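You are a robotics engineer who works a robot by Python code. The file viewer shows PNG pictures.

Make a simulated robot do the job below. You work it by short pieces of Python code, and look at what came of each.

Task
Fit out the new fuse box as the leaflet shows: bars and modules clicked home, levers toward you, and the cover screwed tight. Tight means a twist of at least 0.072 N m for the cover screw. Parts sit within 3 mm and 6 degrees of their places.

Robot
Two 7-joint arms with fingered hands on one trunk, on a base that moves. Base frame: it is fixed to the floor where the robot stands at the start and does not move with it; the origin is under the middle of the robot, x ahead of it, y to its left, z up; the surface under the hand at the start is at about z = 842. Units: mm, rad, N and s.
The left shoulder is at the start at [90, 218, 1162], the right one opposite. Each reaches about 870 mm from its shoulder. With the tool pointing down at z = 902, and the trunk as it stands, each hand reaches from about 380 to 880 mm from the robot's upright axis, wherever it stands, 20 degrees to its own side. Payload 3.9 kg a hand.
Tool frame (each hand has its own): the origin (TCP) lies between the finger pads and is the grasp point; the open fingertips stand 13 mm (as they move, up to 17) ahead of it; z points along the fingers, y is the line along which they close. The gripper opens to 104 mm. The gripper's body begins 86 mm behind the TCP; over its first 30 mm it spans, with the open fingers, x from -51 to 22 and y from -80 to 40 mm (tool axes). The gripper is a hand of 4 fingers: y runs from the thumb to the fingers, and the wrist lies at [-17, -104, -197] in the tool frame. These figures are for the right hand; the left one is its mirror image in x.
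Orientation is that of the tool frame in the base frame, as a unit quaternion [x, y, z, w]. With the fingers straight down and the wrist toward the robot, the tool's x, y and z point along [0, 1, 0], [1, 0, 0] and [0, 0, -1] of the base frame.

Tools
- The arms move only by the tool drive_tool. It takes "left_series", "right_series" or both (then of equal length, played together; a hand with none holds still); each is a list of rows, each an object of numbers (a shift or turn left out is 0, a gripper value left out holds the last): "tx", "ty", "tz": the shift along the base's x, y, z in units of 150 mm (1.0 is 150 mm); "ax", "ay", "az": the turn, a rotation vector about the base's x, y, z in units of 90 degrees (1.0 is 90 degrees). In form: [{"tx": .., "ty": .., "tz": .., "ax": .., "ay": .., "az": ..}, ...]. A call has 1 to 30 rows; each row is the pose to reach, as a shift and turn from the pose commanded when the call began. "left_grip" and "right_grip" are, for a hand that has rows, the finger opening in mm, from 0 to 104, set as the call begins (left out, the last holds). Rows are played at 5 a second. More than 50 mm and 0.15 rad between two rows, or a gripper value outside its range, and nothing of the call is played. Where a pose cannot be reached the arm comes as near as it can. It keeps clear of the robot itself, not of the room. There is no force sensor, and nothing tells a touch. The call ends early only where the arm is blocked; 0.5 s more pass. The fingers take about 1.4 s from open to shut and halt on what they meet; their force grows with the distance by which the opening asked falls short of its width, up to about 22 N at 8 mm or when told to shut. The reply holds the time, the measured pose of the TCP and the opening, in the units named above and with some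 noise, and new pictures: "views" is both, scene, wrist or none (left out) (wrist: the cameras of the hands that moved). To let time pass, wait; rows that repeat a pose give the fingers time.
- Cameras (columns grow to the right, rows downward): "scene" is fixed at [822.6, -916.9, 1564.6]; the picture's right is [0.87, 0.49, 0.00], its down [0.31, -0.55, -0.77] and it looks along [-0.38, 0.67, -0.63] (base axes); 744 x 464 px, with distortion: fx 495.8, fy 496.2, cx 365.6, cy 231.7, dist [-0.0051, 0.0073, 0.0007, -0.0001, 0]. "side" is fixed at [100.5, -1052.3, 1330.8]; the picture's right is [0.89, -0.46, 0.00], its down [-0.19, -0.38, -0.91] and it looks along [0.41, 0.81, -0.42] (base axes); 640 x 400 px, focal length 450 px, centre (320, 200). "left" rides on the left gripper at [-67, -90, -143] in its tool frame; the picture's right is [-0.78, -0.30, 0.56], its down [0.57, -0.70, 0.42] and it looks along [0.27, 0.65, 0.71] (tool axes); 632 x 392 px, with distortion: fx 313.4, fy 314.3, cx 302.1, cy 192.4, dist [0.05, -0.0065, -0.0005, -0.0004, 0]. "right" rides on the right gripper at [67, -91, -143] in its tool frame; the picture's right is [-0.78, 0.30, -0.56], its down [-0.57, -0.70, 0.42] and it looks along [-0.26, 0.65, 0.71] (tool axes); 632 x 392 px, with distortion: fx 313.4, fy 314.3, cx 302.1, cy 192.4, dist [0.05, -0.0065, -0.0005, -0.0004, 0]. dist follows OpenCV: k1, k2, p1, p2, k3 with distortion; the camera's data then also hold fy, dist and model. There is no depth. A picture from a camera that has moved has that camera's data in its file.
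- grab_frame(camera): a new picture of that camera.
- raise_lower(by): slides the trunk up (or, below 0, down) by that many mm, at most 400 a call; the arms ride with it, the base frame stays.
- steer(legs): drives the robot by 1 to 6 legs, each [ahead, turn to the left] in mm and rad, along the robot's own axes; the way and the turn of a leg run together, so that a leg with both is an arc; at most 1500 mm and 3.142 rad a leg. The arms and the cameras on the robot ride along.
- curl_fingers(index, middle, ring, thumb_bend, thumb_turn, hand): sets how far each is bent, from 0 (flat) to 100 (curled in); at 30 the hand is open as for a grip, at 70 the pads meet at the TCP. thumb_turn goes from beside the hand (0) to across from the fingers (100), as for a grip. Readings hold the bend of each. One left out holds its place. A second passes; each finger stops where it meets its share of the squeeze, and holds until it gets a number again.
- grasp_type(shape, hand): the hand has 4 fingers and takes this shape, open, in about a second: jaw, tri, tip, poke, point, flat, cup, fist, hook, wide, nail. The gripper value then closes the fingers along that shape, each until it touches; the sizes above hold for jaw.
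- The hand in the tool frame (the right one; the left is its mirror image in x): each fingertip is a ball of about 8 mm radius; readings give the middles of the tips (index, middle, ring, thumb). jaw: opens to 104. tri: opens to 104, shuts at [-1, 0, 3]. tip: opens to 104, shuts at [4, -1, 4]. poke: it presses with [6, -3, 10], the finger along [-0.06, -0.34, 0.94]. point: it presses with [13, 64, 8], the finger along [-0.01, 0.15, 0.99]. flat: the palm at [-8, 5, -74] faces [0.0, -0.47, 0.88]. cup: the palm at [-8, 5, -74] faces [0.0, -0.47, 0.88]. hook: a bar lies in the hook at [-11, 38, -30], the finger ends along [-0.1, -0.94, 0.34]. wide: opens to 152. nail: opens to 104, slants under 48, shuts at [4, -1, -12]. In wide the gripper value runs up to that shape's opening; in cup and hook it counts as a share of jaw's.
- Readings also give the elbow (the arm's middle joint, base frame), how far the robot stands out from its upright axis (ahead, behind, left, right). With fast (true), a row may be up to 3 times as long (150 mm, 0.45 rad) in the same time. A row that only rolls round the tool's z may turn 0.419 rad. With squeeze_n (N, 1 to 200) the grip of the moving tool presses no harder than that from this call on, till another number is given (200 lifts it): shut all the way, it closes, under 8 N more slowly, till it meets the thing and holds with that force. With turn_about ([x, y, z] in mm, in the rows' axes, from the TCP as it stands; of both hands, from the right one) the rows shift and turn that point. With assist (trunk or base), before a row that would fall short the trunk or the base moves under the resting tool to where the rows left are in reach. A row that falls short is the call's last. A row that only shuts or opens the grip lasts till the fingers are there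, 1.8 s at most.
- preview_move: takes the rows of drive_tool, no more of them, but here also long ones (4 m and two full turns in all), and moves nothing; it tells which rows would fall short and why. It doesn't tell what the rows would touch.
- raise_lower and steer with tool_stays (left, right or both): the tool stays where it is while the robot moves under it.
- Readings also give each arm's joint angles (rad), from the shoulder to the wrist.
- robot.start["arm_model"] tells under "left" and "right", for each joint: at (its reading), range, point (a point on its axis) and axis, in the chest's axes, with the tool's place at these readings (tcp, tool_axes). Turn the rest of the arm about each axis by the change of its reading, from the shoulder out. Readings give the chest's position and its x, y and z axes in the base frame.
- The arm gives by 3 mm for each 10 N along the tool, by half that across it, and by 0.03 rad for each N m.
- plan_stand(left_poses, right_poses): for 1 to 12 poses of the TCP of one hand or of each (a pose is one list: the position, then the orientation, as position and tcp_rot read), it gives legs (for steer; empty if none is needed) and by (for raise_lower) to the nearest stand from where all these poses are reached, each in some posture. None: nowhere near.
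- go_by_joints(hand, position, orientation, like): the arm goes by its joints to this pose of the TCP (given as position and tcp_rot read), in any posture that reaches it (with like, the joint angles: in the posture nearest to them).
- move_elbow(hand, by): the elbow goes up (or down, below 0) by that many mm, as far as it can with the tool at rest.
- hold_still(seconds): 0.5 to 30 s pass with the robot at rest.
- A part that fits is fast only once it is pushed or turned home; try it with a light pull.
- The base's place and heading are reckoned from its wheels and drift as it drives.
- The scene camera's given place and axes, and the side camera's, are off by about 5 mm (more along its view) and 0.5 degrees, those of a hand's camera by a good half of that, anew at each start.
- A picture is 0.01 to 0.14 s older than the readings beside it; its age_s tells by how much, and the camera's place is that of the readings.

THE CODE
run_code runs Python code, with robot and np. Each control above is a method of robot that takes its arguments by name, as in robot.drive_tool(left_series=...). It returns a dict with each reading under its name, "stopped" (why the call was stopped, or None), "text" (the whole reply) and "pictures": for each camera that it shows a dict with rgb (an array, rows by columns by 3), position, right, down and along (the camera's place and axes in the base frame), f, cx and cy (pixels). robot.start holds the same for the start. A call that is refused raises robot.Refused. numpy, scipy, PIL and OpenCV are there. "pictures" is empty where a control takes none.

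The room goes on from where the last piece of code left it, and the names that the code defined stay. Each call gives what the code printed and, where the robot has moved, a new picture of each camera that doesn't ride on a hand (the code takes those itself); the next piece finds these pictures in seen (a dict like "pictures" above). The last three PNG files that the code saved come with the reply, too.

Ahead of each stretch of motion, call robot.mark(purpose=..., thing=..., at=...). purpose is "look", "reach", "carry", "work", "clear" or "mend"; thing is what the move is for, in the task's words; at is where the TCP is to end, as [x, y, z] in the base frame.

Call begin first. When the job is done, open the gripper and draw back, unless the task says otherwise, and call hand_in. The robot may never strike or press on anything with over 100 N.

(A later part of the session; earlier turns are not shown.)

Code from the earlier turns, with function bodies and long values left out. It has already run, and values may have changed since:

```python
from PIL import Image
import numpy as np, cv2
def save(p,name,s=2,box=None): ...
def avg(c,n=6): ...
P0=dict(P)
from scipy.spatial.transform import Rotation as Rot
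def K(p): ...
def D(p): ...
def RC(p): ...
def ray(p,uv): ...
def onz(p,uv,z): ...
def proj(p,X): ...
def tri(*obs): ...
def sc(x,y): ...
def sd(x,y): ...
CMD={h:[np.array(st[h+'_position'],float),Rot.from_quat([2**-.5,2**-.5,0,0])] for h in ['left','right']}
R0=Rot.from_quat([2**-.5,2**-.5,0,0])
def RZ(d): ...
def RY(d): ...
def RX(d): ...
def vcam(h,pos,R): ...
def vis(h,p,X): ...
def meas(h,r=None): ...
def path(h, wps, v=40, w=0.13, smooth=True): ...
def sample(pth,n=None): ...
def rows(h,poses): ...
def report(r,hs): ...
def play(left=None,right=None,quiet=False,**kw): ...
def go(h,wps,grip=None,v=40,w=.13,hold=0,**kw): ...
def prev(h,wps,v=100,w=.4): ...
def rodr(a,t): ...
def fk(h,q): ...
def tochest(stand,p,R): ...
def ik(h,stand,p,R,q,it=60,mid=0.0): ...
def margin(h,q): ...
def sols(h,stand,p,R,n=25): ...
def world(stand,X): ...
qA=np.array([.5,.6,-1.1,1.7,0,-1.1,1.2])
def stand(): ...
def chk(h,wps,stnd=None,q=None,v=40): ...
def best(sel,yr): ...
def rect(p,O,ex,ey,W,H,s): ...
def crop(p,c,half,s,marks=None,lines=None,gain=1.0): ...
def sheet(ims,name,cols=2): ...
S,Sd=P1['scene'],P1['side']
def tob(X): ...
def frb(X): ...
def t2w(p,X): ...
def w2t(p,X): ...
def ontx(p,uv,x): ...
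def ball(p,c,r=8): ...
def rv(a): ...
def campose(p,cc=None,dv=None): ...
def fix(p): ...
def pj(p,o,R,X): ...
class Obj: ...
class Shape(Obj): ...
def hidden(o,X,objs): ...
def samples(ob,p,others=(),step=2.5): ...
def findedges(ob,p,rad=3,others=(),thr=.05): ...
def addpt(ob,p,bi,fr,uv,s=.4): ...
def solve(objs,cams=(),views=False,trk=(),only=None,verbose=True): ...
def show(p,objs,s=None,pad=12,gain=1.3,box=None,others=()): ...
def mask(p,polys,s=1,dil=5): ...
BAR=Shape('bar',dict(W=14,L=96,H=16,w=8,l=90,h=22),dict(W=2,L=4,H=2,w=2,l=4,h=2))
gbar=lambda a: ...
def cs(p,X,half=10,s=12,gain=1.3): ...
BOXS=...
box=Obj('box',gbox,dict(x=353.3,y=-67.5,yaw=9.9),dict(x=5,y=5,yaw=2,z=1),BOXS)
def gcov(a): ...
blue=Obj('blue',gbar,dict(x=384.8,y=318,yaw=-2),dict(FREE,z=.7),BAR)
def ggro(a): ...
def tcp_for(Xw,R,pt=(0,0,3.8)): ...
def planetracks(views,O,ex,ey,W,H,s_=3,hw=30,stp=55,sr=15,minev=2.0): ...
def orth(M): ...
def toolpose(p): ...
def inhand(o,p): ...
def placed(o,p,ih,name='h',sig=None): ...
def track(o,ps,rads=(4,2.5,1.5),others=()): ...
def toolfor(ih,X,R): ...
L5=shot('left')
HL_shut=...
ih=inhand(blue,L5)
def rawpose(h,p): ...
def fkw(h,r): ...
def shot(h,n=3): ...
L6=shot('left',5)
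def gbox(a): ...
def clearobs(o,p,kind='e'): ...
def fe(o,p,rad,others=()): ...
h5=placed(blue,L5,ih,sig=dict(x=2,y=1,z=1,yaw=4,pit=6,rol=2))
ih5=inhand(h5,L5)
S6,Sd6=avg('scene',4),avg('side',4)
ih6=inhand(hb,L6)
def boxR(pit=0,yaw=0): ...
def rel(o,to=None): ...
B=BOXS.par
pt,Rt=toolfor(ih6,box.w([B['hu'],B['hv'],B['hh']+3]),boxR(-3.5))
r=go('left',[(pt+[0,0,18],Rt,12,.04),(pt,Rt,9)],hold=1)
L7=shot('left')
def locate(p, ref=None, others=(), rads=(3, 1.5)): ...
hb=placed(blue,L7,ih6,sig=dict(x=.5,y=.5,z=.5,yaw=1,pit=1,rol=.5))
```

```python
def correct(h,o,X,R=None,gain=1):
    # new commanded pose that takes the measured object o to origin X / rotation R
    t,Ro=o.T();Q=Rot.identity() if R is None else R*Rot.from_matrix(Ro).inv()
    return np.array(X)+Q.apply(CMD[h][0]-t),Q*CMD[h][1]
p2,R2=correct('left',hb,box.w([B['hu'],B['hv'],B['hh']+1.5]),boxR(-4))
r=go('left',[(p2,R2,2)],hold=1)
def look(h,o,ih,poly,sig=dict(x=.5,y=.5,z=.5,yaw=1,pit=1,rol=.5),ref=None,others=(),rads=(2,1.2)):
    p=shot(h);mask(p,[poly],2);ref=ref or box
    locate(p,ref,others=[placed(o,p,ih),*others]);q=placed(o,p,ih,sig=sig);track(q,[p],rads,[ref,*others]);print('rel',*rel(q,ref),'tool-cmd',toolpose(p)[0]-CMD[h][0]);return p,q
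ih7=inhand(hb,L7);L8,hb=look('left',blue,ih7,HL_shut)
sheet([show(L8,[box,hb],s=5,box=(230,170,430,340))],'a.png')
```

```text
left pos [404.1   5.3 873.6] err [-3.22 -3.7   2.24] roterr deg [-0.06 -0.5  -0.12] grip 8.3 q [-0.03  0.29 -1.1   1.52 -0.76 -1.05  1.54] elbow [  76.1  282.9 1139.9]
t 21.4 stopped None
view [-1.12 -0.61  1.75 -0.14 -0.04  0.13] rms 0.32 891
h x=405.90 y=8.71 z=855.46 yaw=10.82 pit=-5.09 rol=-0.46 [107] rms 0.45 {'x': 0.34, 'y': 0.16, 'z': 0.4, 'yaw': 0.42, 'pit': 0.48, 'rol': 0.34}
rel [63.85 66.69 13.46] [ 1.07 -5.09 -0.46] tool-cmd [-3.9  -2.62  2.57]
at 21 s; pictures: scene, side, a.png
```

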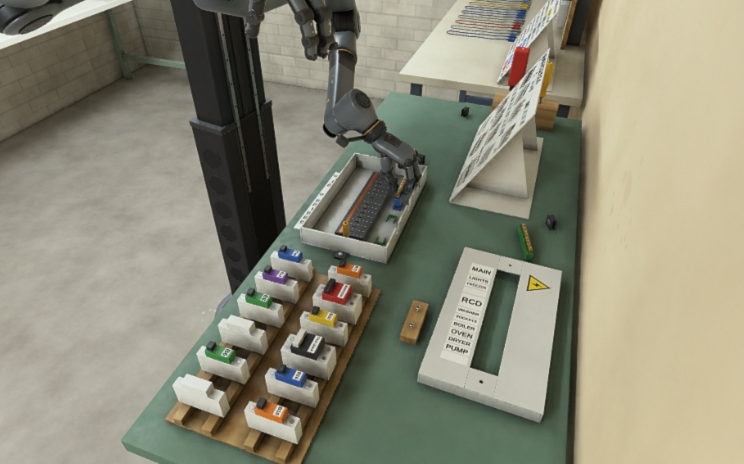

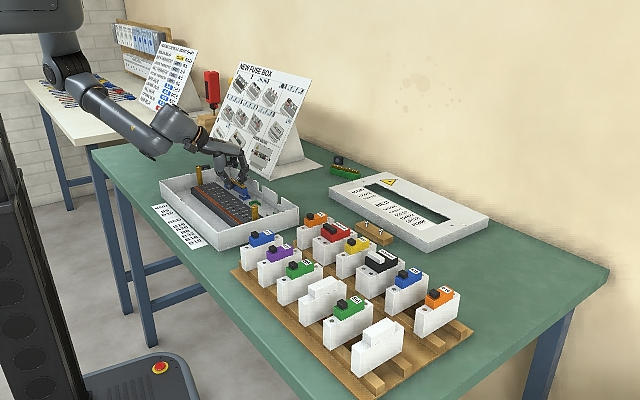

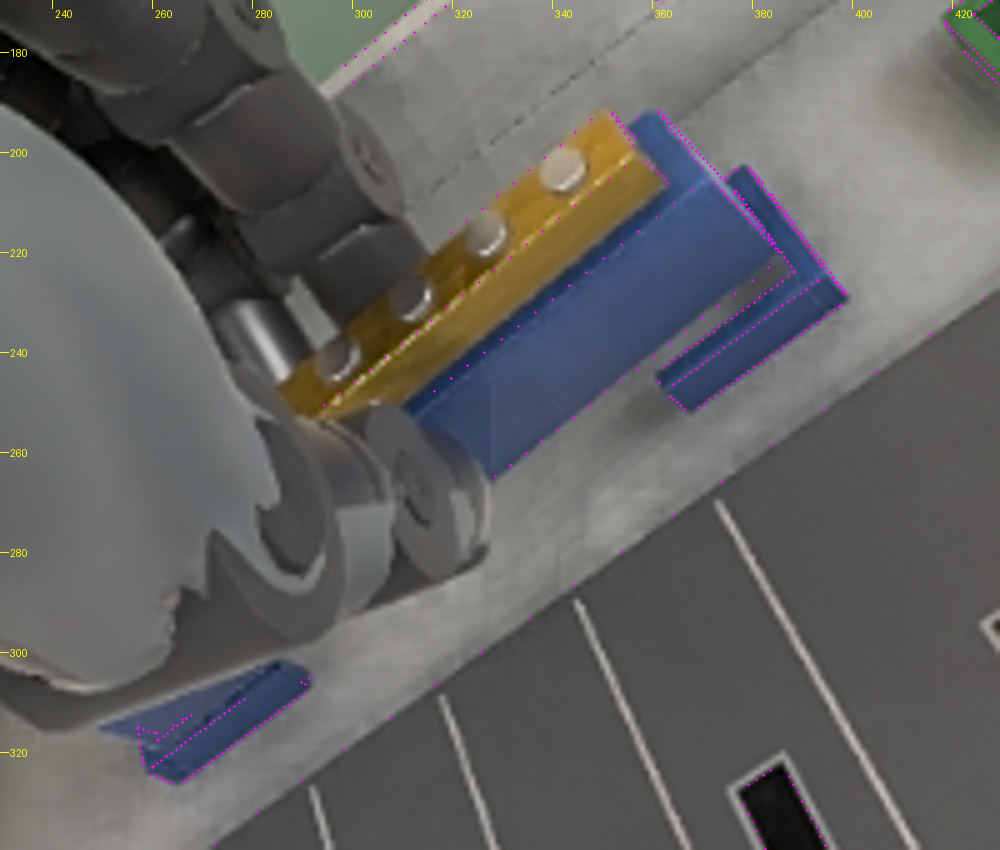

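```python
ih8=inhand(hb,L8);print(ih6[0],ih7[0],ih8[0])
p3,R3=toolfor(ih7,box.w([B['hu'],B['hv'],13.5]),boxR(-12));print(p3,R3.as_euler('ZYX',degrees=True))
robot.mark(purpose='carry',thing='blue bar',at=p3.tolist())
r=go('left',[(p3,R3,2,.04)],hold=1);print(r['left_fingertips'])
L9,hb=look('left',blue,ih7,HL_shut)
sheet([show(L9,[box,hb],s=5,box=(230,170,430,340))],'a.png')
```

```text
[ 2.41 -0.4  18.36] [ 2.21 -0.29 18.43] [ 2.2  -0.38 18.65]
[402.49   7.17 873.15] [ 95.38  -0.55 162.73]
left pos [402.9   6.8 872.8] err [ 0.41 -0.37 -0.35] roterr deg [-0.12  0.06 -0.15] grip 8.8 q [-0.04  0.3  -1.14  1.45 -0.96 -1.05  1.71] elbow [  72.1  281.6 1143. ]
t 22.5 stopped None
[[-7.8, 11.3, 2.7], [11.1, 9.9, 2.8], [30.7, -3.6, -64.9], [0.0, -14.3, 3.0]]
view [-0.12  0.54 -0.96 -0.02  0.04  0.09] rms 0.32 962
h x=406.39 y=9.78 z=854.69 yaw=10.12 pit=-11.33 rol=-0.53 [72] rms 0.45 {'x': 0.38, 'y': 0.16, 'z': 0.37, 'yaw': 0.46, 'pit': 0.62, 'rol': 0.33}
rel [64.51 67.67 12.7 ] [  0.37 -11.33  -0.53] tool-cmd [-0.64 -0.58 -0.6 ]
at 23 s; pictures: scene, side, a.png
```

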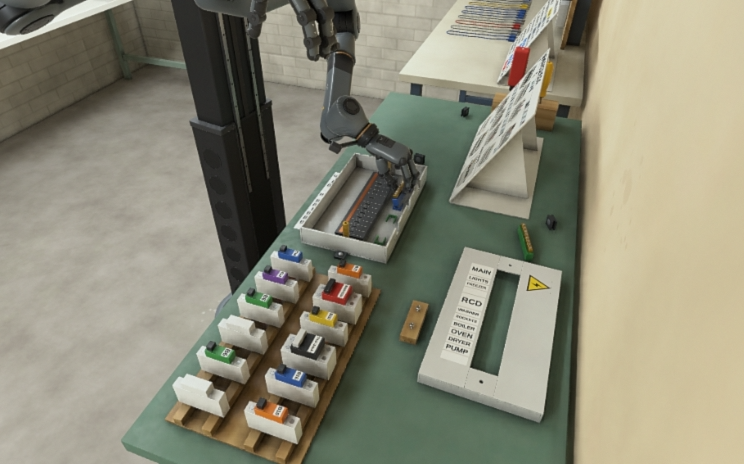

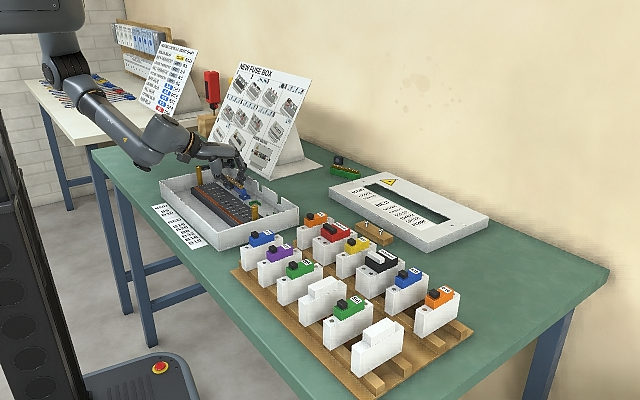

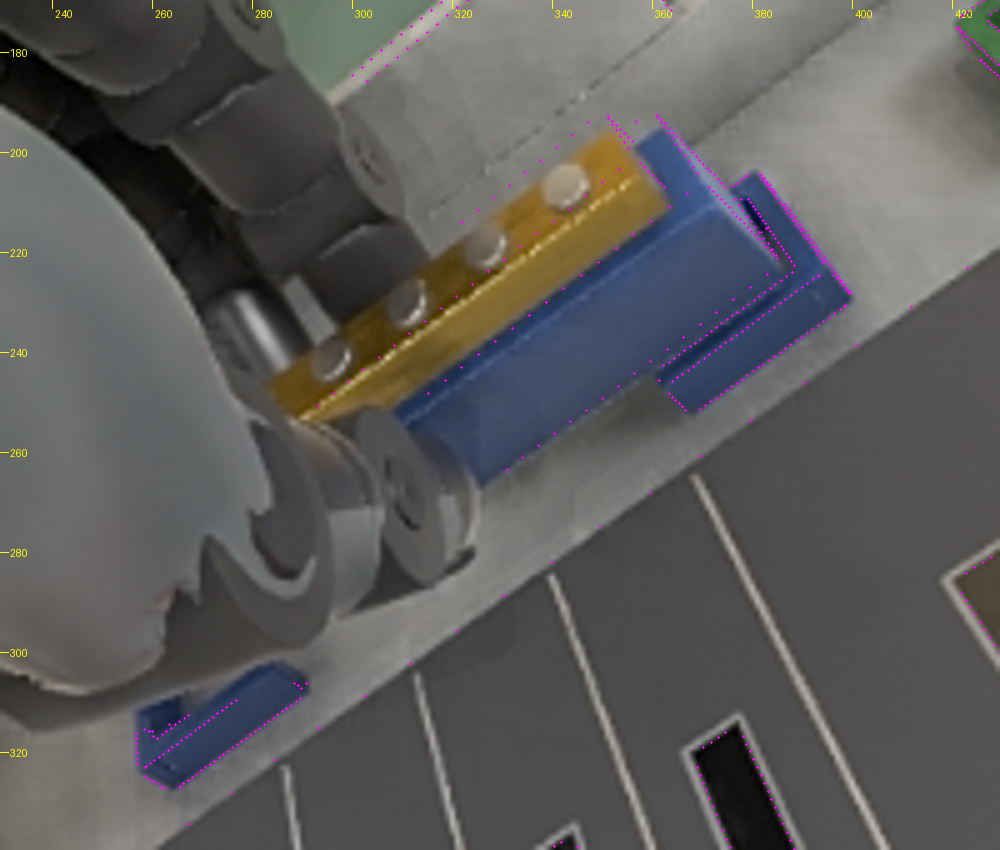

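```python
hb=placed(blue,L9,ih5,sig=dict(x=1,y=.5,z=.7,yaw=4,pit=3,rol=1));track(hb,[L9],(5,3,1.5,1.2),[box]);print(rel(hb),inhand(hb,L9)[0])
S9,Sd9=avg('scene',4),avg('side',4);S9['hand']='scene';Sd9['hand']='side'
sheet([show(L9,[box,hb],s=5,box=(230,170,430,340)),show(S9,[hb],s=14,pad=15)],'a.png')
```

```text
h x=406.34 y=9.81 z=855.10 yaw=6.78 pit=-11.58 rol=0.34 [102] rms 0.40 {'x': 0.59, 'y': 0.2, 'z': 0.56, 'yaw': 0.46, 'pit': 0.58, 'rol': 0.37}
(array([64.46, 67.71, 13.11]), array([ -2.96, -11.58,   0.34])) [ 2.64 -0.57 18.1 ]
at 23 s; pictures: a.png
```

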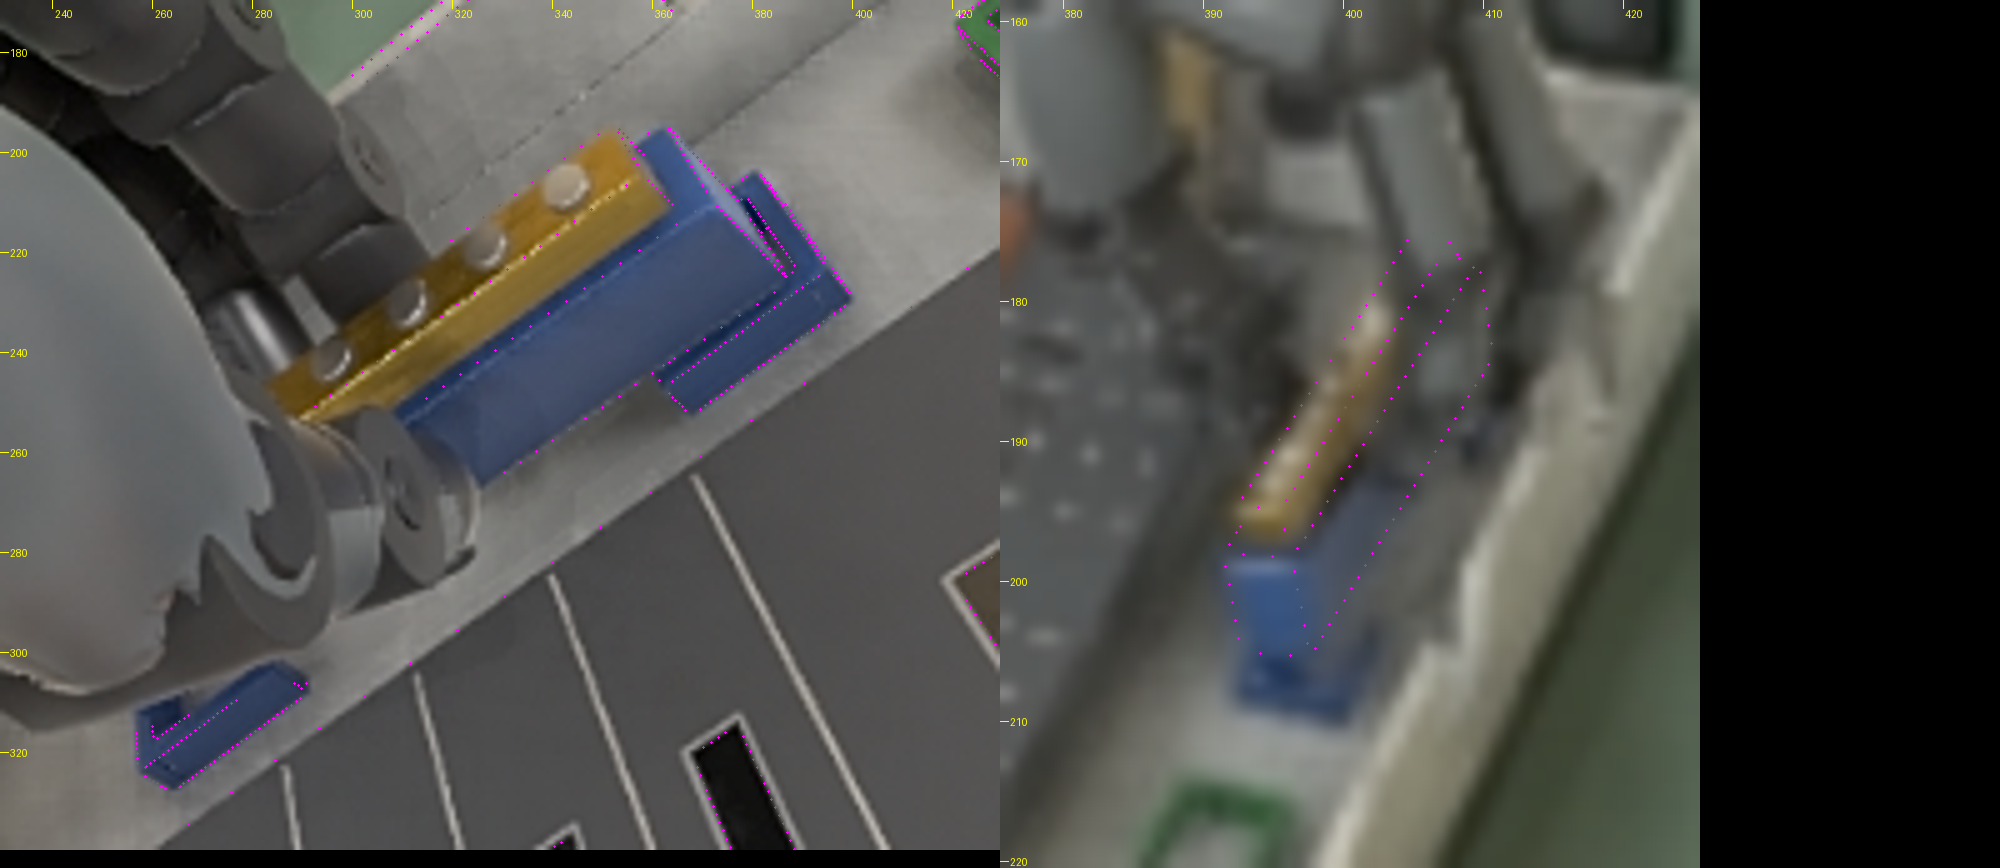

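```python
ih9=inhand(hb,L9)
p4,R4=correct('left',hb,box.w([B['hu'],B['hv'],12.3]),boxR(-12.5))
r=go('left',[(p4,R4,2,.04)]);print(r['left_fingertips'])
L10,hb=look('left',blue,ih9,HL_shut,sig=dict(x=1,y=.5,z=.7,yaw=3,pit=2,rol=.7),rads=(4,2.5,1.3))
sheet([show(L10,[box,hb],s=5,box=(230,170,430,340))],'a.png')
```

```text
left pos [403.4   6.4 873.2] err [-0.03 -0.86  0.91] roterr deg [ 0.11  0.08 -0.25] grip 8.8 q [-0.04  0.27 -1.14  1.42 -0.99 -1.09  1.75] elbow [  70.7  271.3 1140.2]
t 23.2 stopped None
[[-7.8, 11.3, 2.7], [11.1, 9.9, 2.8], [30.7, -3.6, -64.9], [0.0, -14.3, 3.0]]
view [ 0.06  0.24 -0.61 -0.12 -0.04  0.13] rms 0.34 918
h x=407.40 y=9.43 z=854.99 yaw=10.06 pit=-12.82 rol=0.13 [102] rms 0.41 {'x': 0.57, 'y': 0.21, 'z': 0.55, 'yaw': 0.48, 'pit': 0.48, 'rol': 0.35}
rel [65.44 67.15 12.99] [  0.31 -12.82   0.13] tool-cmd [-0.66 -1.36 -0.01]
at 23 s; pictures: scene, side, a.png
```

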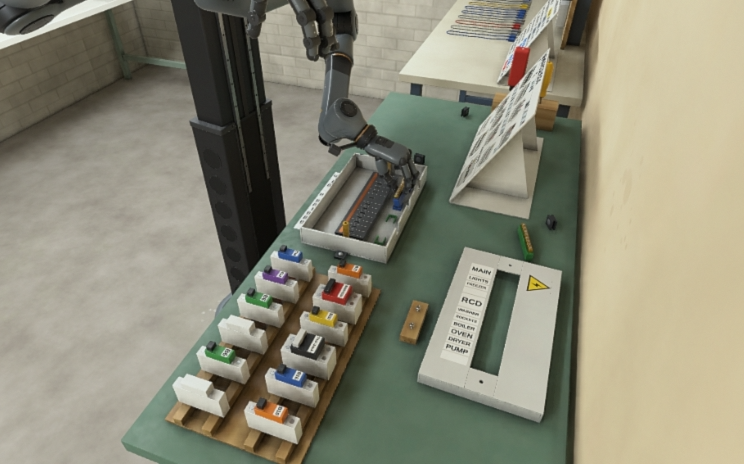

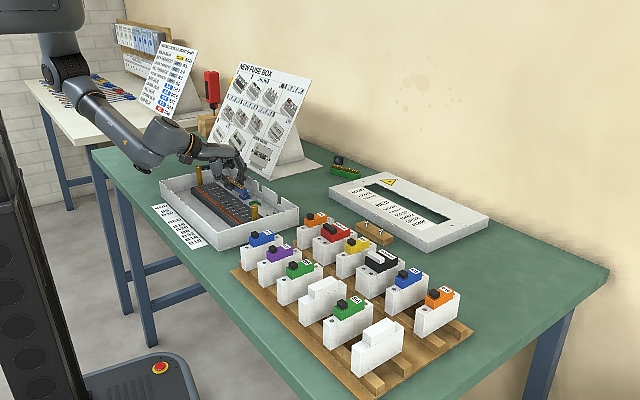

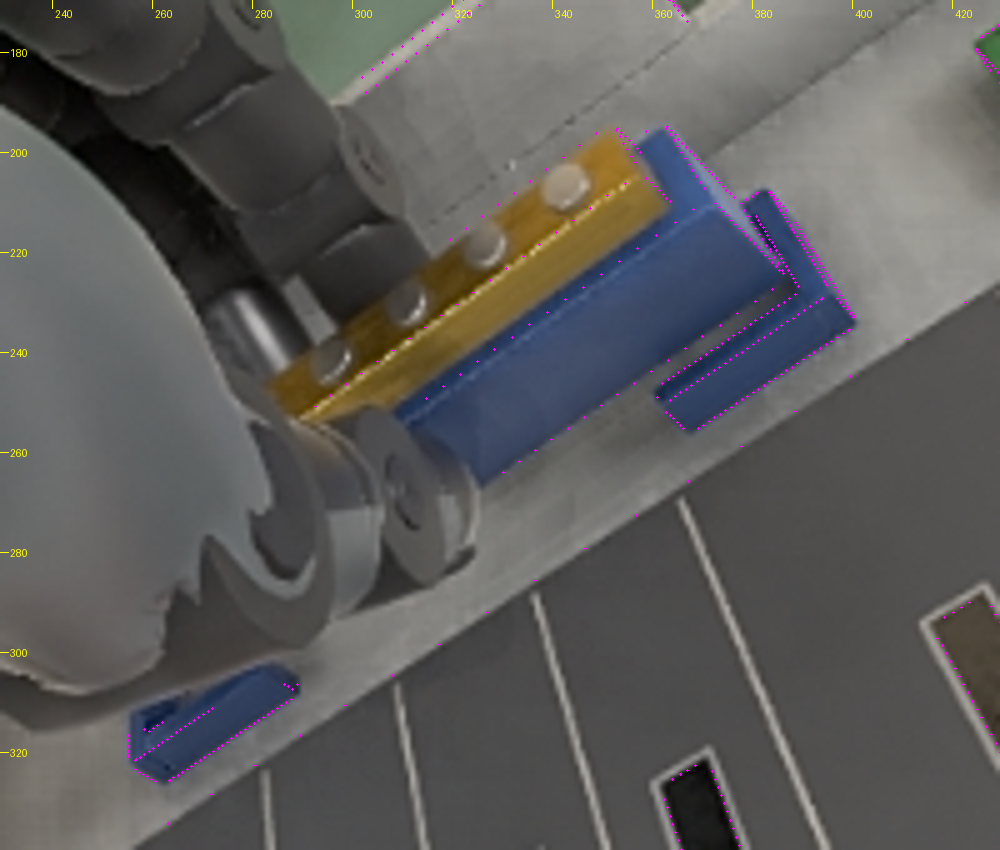

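```python
ih10=inhand(hb,L10)
p5,R5=correct('left',hb,box.w([B['hu'],B['hv'],6.5]))
r=go('left',[(p5,R5,2.2)]);print(r['left_fingertips'])
L11,hb=look('left',blue,ih10,HL_shut,sig=dict(x=1,y=.5,z=.7,yaw=3,pit=2,rol=1.5),rads=(4,2.5,1.3))
sheet([show(L11,[box,hb],s=5,box=(230,170,430,340))],'a.png')
```

```text
left pos [402.8   7.3 866.1] err [-0.66 -0.56  0.3 ] roterr deg [0.17 0.08 0.41] grip 9.2 q [-0.04  0.26 -1.14  1.39 -1.   -1.08  1.77] elbow [  71.3  270.6 1142.4]
t 24.3 stopped None
[[-8.5, 11.7, 3.3], [11.1, 9.9, 2.8], [30.7, -3.6, -64.9], [0.0, -13.4, 1.3]]
view [ 0.61  0.43 -0.13  0.01 -0.07  0.05] rms 0.33 875
h x=407.72 y=10.53 z=848.51 yaw=9.12 pit=-11.21 rol=0.43 [94] rms 0.44 {'x': 0.57, 'y': 0.23, 'z': 0.54, 'yaw': 0.52, 'pit': 0.6, 'rol': 0.41}
rel [65.95 68.18  6.51] [ -0.63 -11.21   0.43] tool-cmd [-0.43 -0.94 -0.08]
at 24 s; pictures: scene, side, a.png
```

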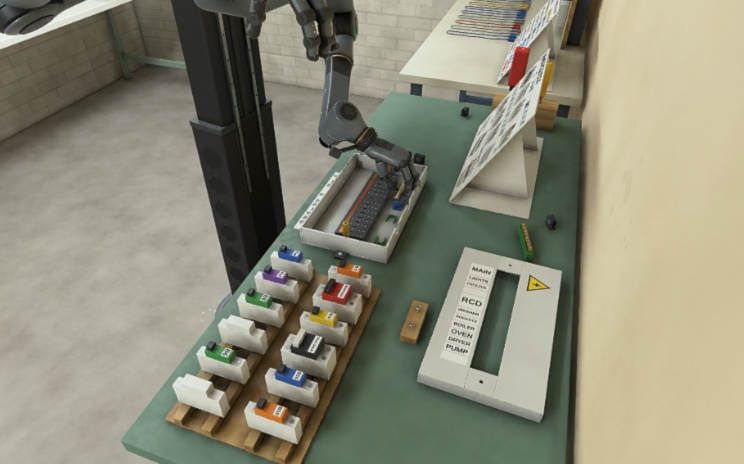

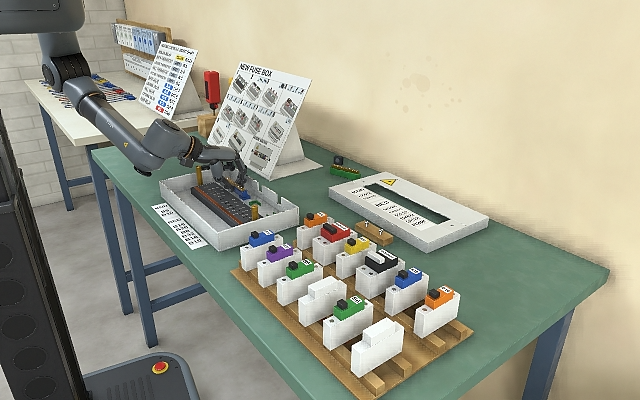

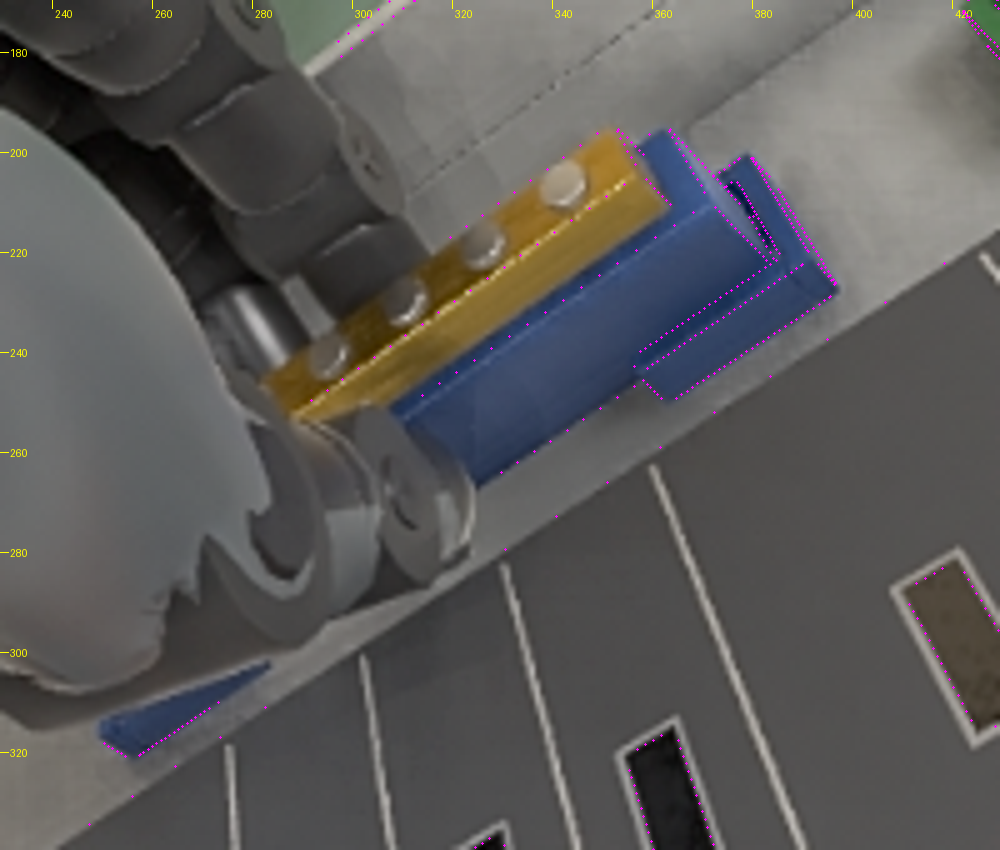

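```python
Rp=RZ(box.par['yaw'])*RY(-10)*R0
pa=tcp_for(box.w([B['hu']-4,B['hv'],50]),Rp,(2,0,3.8))
robot.mark(purpose='work',thing='blue bar',at=pa.tolist())
p0,Rc=CMD['left']
s=[(p0,Rc)]*2+sample(path('left',[(p0+[-1,0,14],Rc,7),(pa,Rp,9,.06)]))
r=play(left=s,left_grip=19);print(r['left_fingertips'])
L12=shot('left');mask(L12,[HL_shut],2,9)
sb=Obj('seat',gbar,dict(zip('xyz',box.w([B['hu'],B['hv'],5.5])),yaw=box.par['yaw']),dict(x=.7,y=.7,z=2,yaw=1,pit=4,rol=2),BAR)
locate(L12,others=[sb]);track(sb,[L12],(4,2.5,1.3),[box]);print(rel(sb))
sheet([show(L12,[box,sb],s=5,box=(230,170,450,360))],'a.png')
```

```text
left pos [402.1   6.4 895.7] err [-1.09 -0.87 -0.04] roterr deg [ 0.03 -0.01  0.19] grip 17.5 q [-0.06  0.26 -1.09  1.57 -0.78 -1.16  1.54] elbow [  65.   274.2 1137.4]
t 27.0 stopped None
[[-8.2, 17.1, 3.8], [11.3, 16.7, 3.6], [29.7, -6.5, -54.1], [-0.4, -18.9, 2.8]]
view [ 0.02  0.44 -0.29 -0.04  0.04 -0.03] rms 0.27 804
seat x=407.01 y=9.95 z=847.13 yaw=10.06 pit=0.55 rol=0.54 [118] rms 0.42 {'x': 0.41, 'y': 0.27, 'z': 0.67, 'yaw': 0.35, 'pit': 0.63, 'rol': 0.44}
(array([65.15, 67.73,  5.13]), array([0.31, 0.55, 0.54]))
at 27 s; pictures: scene, side, a.png
```

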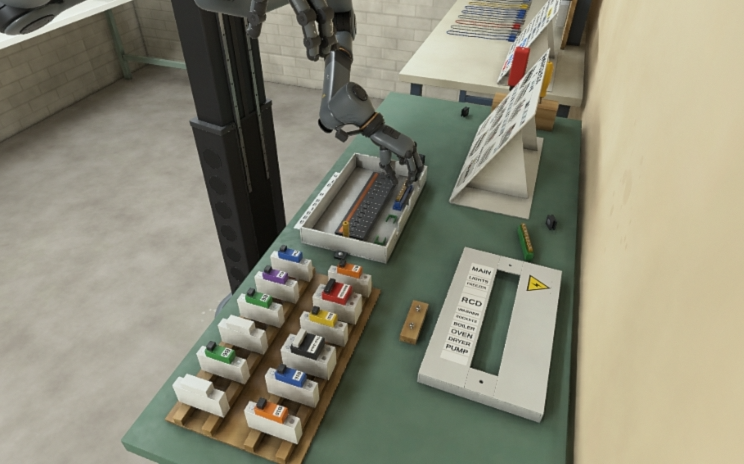

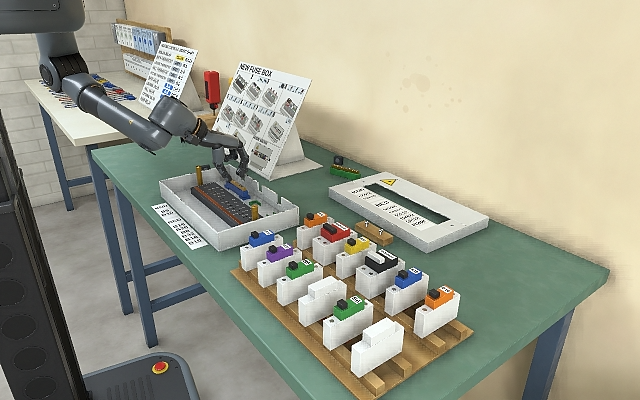

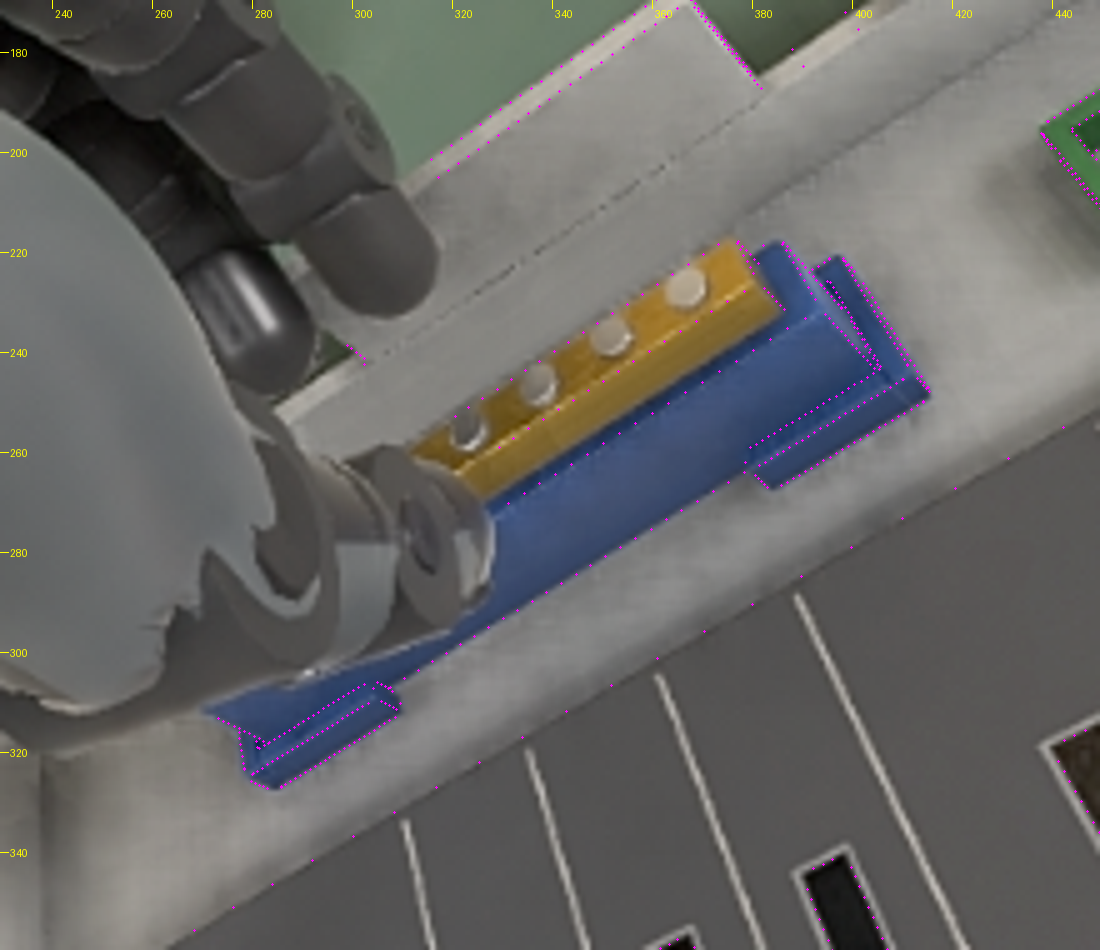

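```python
pc=tcp_for(box.w([B['hu']+.5,B['hv'],39.5]),Rp,(2,8,3.8))
robot.mark(purpose='work',thing='blue bar',at=(pc-[0,0,9]).tolist())
r=go('left',[(pc+[0,0,5],Rp,3),(pc-[0,0,9],Rp,3)],grip=0,hold=1);print(r['left_fingertips'],r['left_bend'])
L13=shot('left');mask(L13,[HL_shut],2,9);print(L13['raw'])
locate(L13,others=[sb],rads=(6,3,1.5));track(sb,[L13],(4,2.5,1.3),[box]);print(rel(sb),toolpose(L13)[0]-CMD['left'][0])
sheet([show(L13,[box,sb],s=5,box=(230,170,450,360))],'a.png')
```

```text
left pos [400.7   5.7 883. ] err [ 0.84 -1.    8.15] roterr deg [-0.17 -0.76  0.41] grip 0.0 q [-0.06  0.25 -1.09  1.52 -0.81 -1.13  1.59] elbow [  64.5  267.7 1141. ]
t 29.2 stopped None
[[-6.3, 4.2, 4.1], [11.0, 3.5, 2.2], [30.6, -5.4, -63.1], [1.3, -2.3, 2.0]] [71.0, 72.0, 100.0, 70.0, 100.0]
[[ 0.92 -1.03  7.25]
 [ 0.84 -1.    8.15]
 [ 1.79 -1.12  7.43]
 [ 1.5  -1.46  7.03]]
view [-1.25  0.79  1.25 -0.06  0.05  0.02] rms 0.31 821
seat x=407.39 y=9.93 z=846.11 yaw=9.90 pit=-0.04 rol=0.33 [82] rms 0.32 {'x': 0.58, 'y': 0.28, 'z': 0.87, 'yaw': 0.55, 'pit': 1.03, 'rol': 0.53}
(array([65.51, 67.64,  4.12]), array([ 0.15, -0.04,  0.33])) [ 0.23 -0.68  8.27]
at 29 s; pictures: scene, side, a.png
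```

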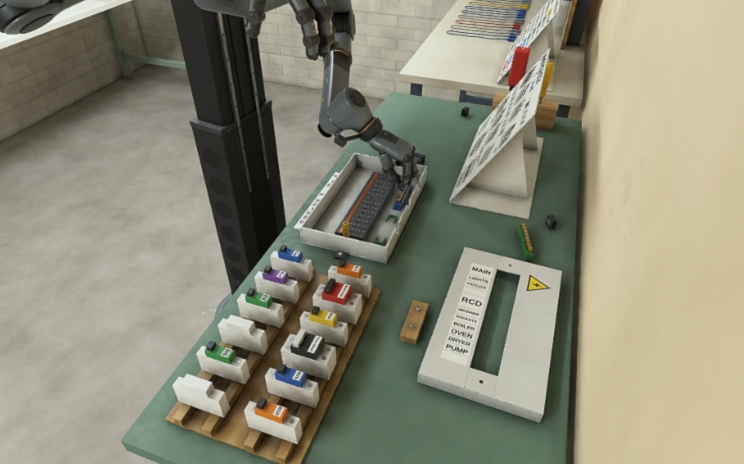

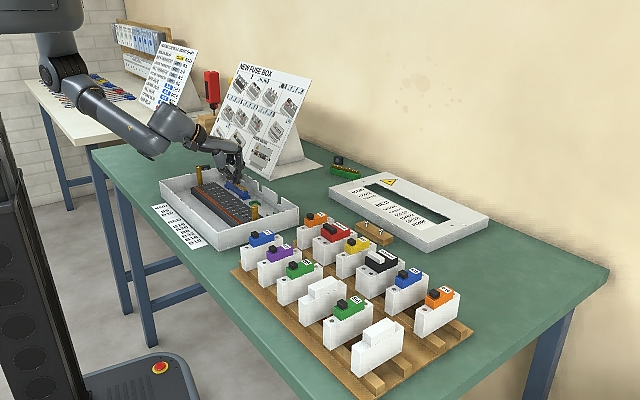

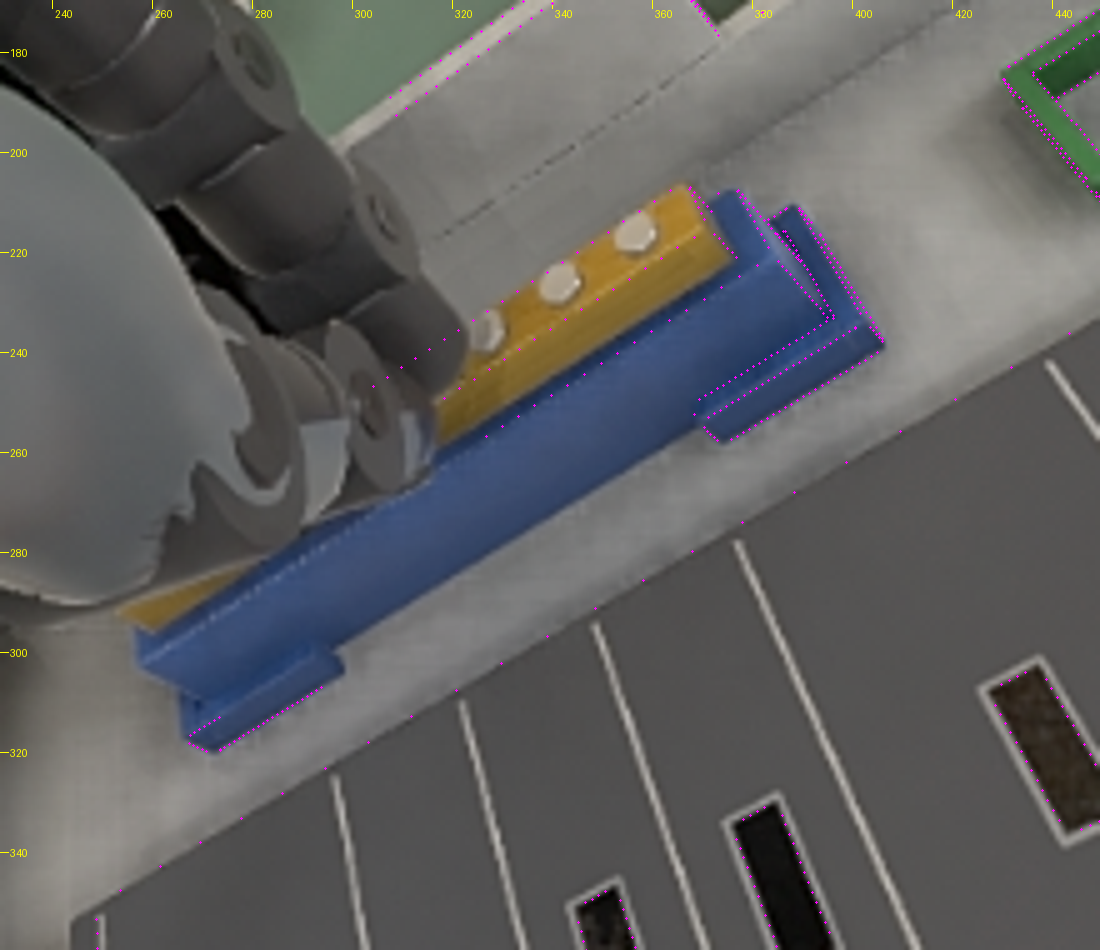

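```python
robot.mark(purpose='work',thing='blue bar',at=pa.tolist())
r=go('left',[(pa,Rp,7)],grip=19)
L14=shot('left');mask(L14,[HL_shut],2,9)
sb2=Obj('seat',gbar,dict(zip('xyz',box.w([B['hu'],B['hv'],5.5])),yaw=box.par['yaw']),dict(x=.7,y=.7,z=2,yaw=1,pit=4,rol=2),BAR)
locate(L14,others=[sb2]);track(sb2,[L14],(4,2.5,1.3),[box]);print(rel(sb2))
def boxview(p,u0,v0,W,H,z,s=8): return Image.fromarray(rect(fix(p),box.w([u0,v0,z]),box.T()[1]@[0,-1,0],box.T()[1]@[-1,0,0],W,H,s))
sheet([boxview(L12,100,135,135,60,10.5),boxview(L14,100,135,135,60,10.5)],'a.png',1)
```

```text
left pos [402.5   6.1 894.6] err [-0.69 -1.17 -1.14] roterr deg [-0.15  0.14  0.18] grip 20.2 q [-0.06  0.26 -1.08  1.57 -0.79 -1.15  1.53] elbow [  66.6  268.4 1139.1]
t 30.4 stopped None
view [-0.54 -0.66  0.01  0.02  0.02  0.11] rms 0.27 815
seat x=407.29 y=10.00 z=846.04 yaw=9.95 pit=0.60 rol=0.54 [103] rms 0.40 {'x': 0.45, 'y': 0.3, 'z': 0.68, 'yaw': 0.42, 'pit': 0.84, 'rol': 0.5}
(array([65.43, 67.73,  4.05]), array([0.2 , 0.6 , 0.54]))
at 30 s; pictures: scene, side, a.png
```

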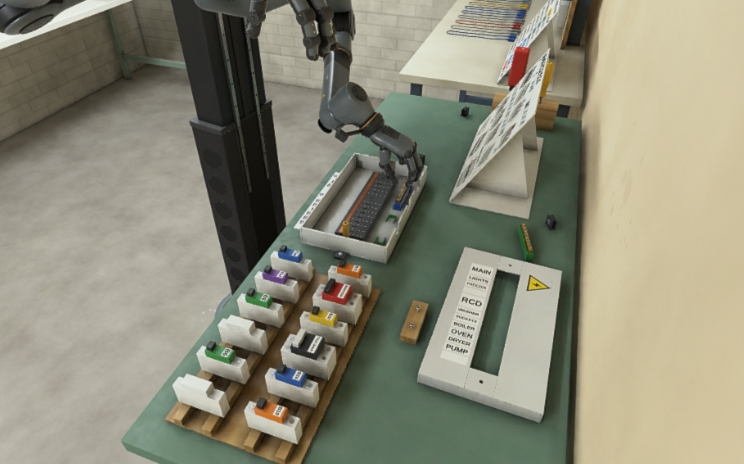

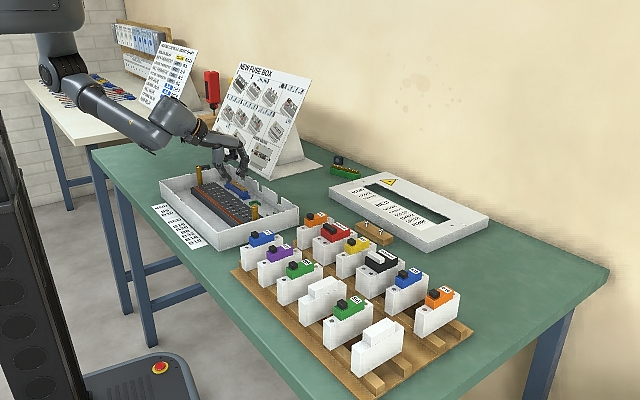

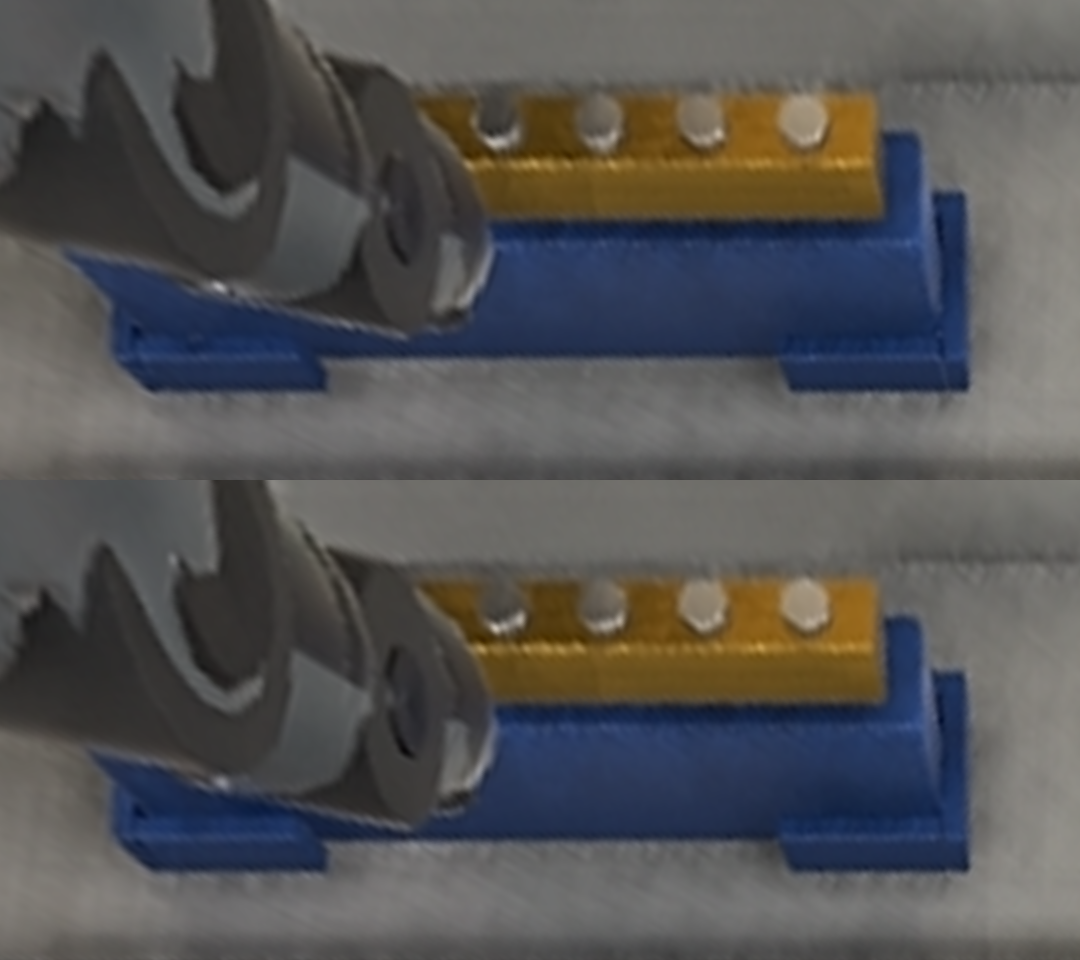

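```python
blueS=sb2
def feas(h,p,R,zs=(1250,1300,1340,1380,1427),q0=qA):
    o=[]
    for z in zs:
        q,e=ik(h,(0,0,0,z),p,R,q0,80,.3);o.append('%5.2f'%margin(h,q) if e<3e-3 else '  -- ')
    return ' '.join(o)
def Rtool(yaw,pit=0,rol=0): return RZ(yaw)*RY(pit)*RX(rol)*R0
for n,h,p,R in [('green pick','right',[720,-14,860],Rtool(25.5,-13)),('green put','right',box.w([62,-68,24]),Rtool(9.75,-19)),('green hover','right',box.w([62,-68,90]),Rtool(9.75,-19)),
 ('g3 pick','right',[753.6,83,863],Rtool(33,0,25)),('g3 pick','right',[753.6,83,863],Rtool(33,-8,25)),('g3 put','right',box.w([98,-90,42]),Rtool(9.75,0,25)),
 ('g2 pick','left',[371,189,863],Rtool(-90)),('g2 hover','left',[371,189,930],Rtool(-90)),('g2 put','left',box.w([98,0,42]),Rtool(9.75)),('g1 pick','left',[377,526,863],Rtool(-10)),('g1 put','left',box.w([98,90,42]),Rtool(9.75))]:
    print('%-12s'%n,feas(h,p,R))
print(Rtool(0,0,25).apply([0,0,-100]))
```

```text
green pick    0.85  0.76  0.67  0.39   -- 
green put     0.28  0.45  0.59  0.75  0.96
green hover   0.08  0.23  0.36  0.50  0.67
g3 pick        --    --    --    --    -- 
g3 pick        --    --    --    --    -- 
g3 put        0.28  0.42  0.54  0.67  0.84
g2 pick       0.22  0.33  0.43  0.54  0.67
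g2 hover      0.11  0.18  0.27  0.41  0.48
g2 put        0.33  0.45  0.55  0.56  0.54
g1 pick       0.51  0.55  0.73  0.84  0.94
g1 put        0.39  0.52  0.62  0.71  0.75
[  0.   -42.26  90.63]
at 30 s; pictures: none, as the robot has not moved
```

```python
EB=np.array([515.4,53.5,841]);ET=np.array([663.8,78.1,1103]);vl=RZ(9.6).apply([0,1,0])
for pit in(0,-10,-18):
  for rol in(0,10,18,25):
    R=Rtool(33,pit,rol);p=np.array([753.6,83,863]);cam=p+R.apply([67,-90,-143]);wr=p+R.apply([-17,-104,-197])
    print(pit,rol,feas('right',p,R,(1050,1100,1150,1200,1250,1300)),'cam',cam.round(),'right of edge',round(-(cam-EB)@vl),'wrist',round(-(wr-EB)@vl))
print(onz(fix(S),(580,200),842),onz(fix(S),(572,400),842),onz(fix(Sd),(608,268),842))
sheet([crop(S,(440,60),(150,60),5),crop(P0['scene'],(270,140),(90,90),5)],'a.png',1)
```

```text
0 0  0.61  0.57  0.50   --    --    --  cam [ 642.   90. 1006.] right of edge -15 wrist 68
0 10  0.59  0.54   --    --    --    --  cam [ 656.   68. 1015.] right of edge 9 wrist 99
0 18  0.41   --    --    --    --    --  cam [ 667.   50. 1020.] right of edge 28 wrist 123
0 25   --    --    --    --    --    --  cam [ 678.   34. 1021.] right of edge 46 wrist 142
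-10 0  0.74  0.71  0.66  0.59  0.46   --  cam [622.  77. 988.] right of edge -6 wrist 81
-10 10  0.75  0.71  0.66  0.58   --    --  cam [635.  55. 998.] right of edge 19 wrist 111
-10 18  0.73  0.69  0.63  0.33   --    --  cam [ 646.   36. 1002.] right of edge 39 wrist 135
-10 25  0.69  0.64  0.48   --    --    --  cam [ 656.   20. 1003.] right of edge 56 wrist 154
-18 0  0.80  0.76  0.72  0.65  0.55   --  cam [608.  69. 971.] right of edge 1 wrist 90
-18 10  0.82  0.79  0.75  0.68  0.55   --  cam [620.  45. 980.] right of edge 26 wrist 120
-18 18  0.81  0.78  0.73  0.62   --    --  cam [631.  26. 984.] right of edge 46 wrist 143
-18 25  0.78  0.73  0.65  0.33   --    --  cam [641.  10. 985.] right of edge 64 wrist 161
[795.08 226.42 842.  ] [ 894.58 -355.82  842.  ] [ 940.2  -652.23  842.  ]
at 30 s; pictures: a.png
```

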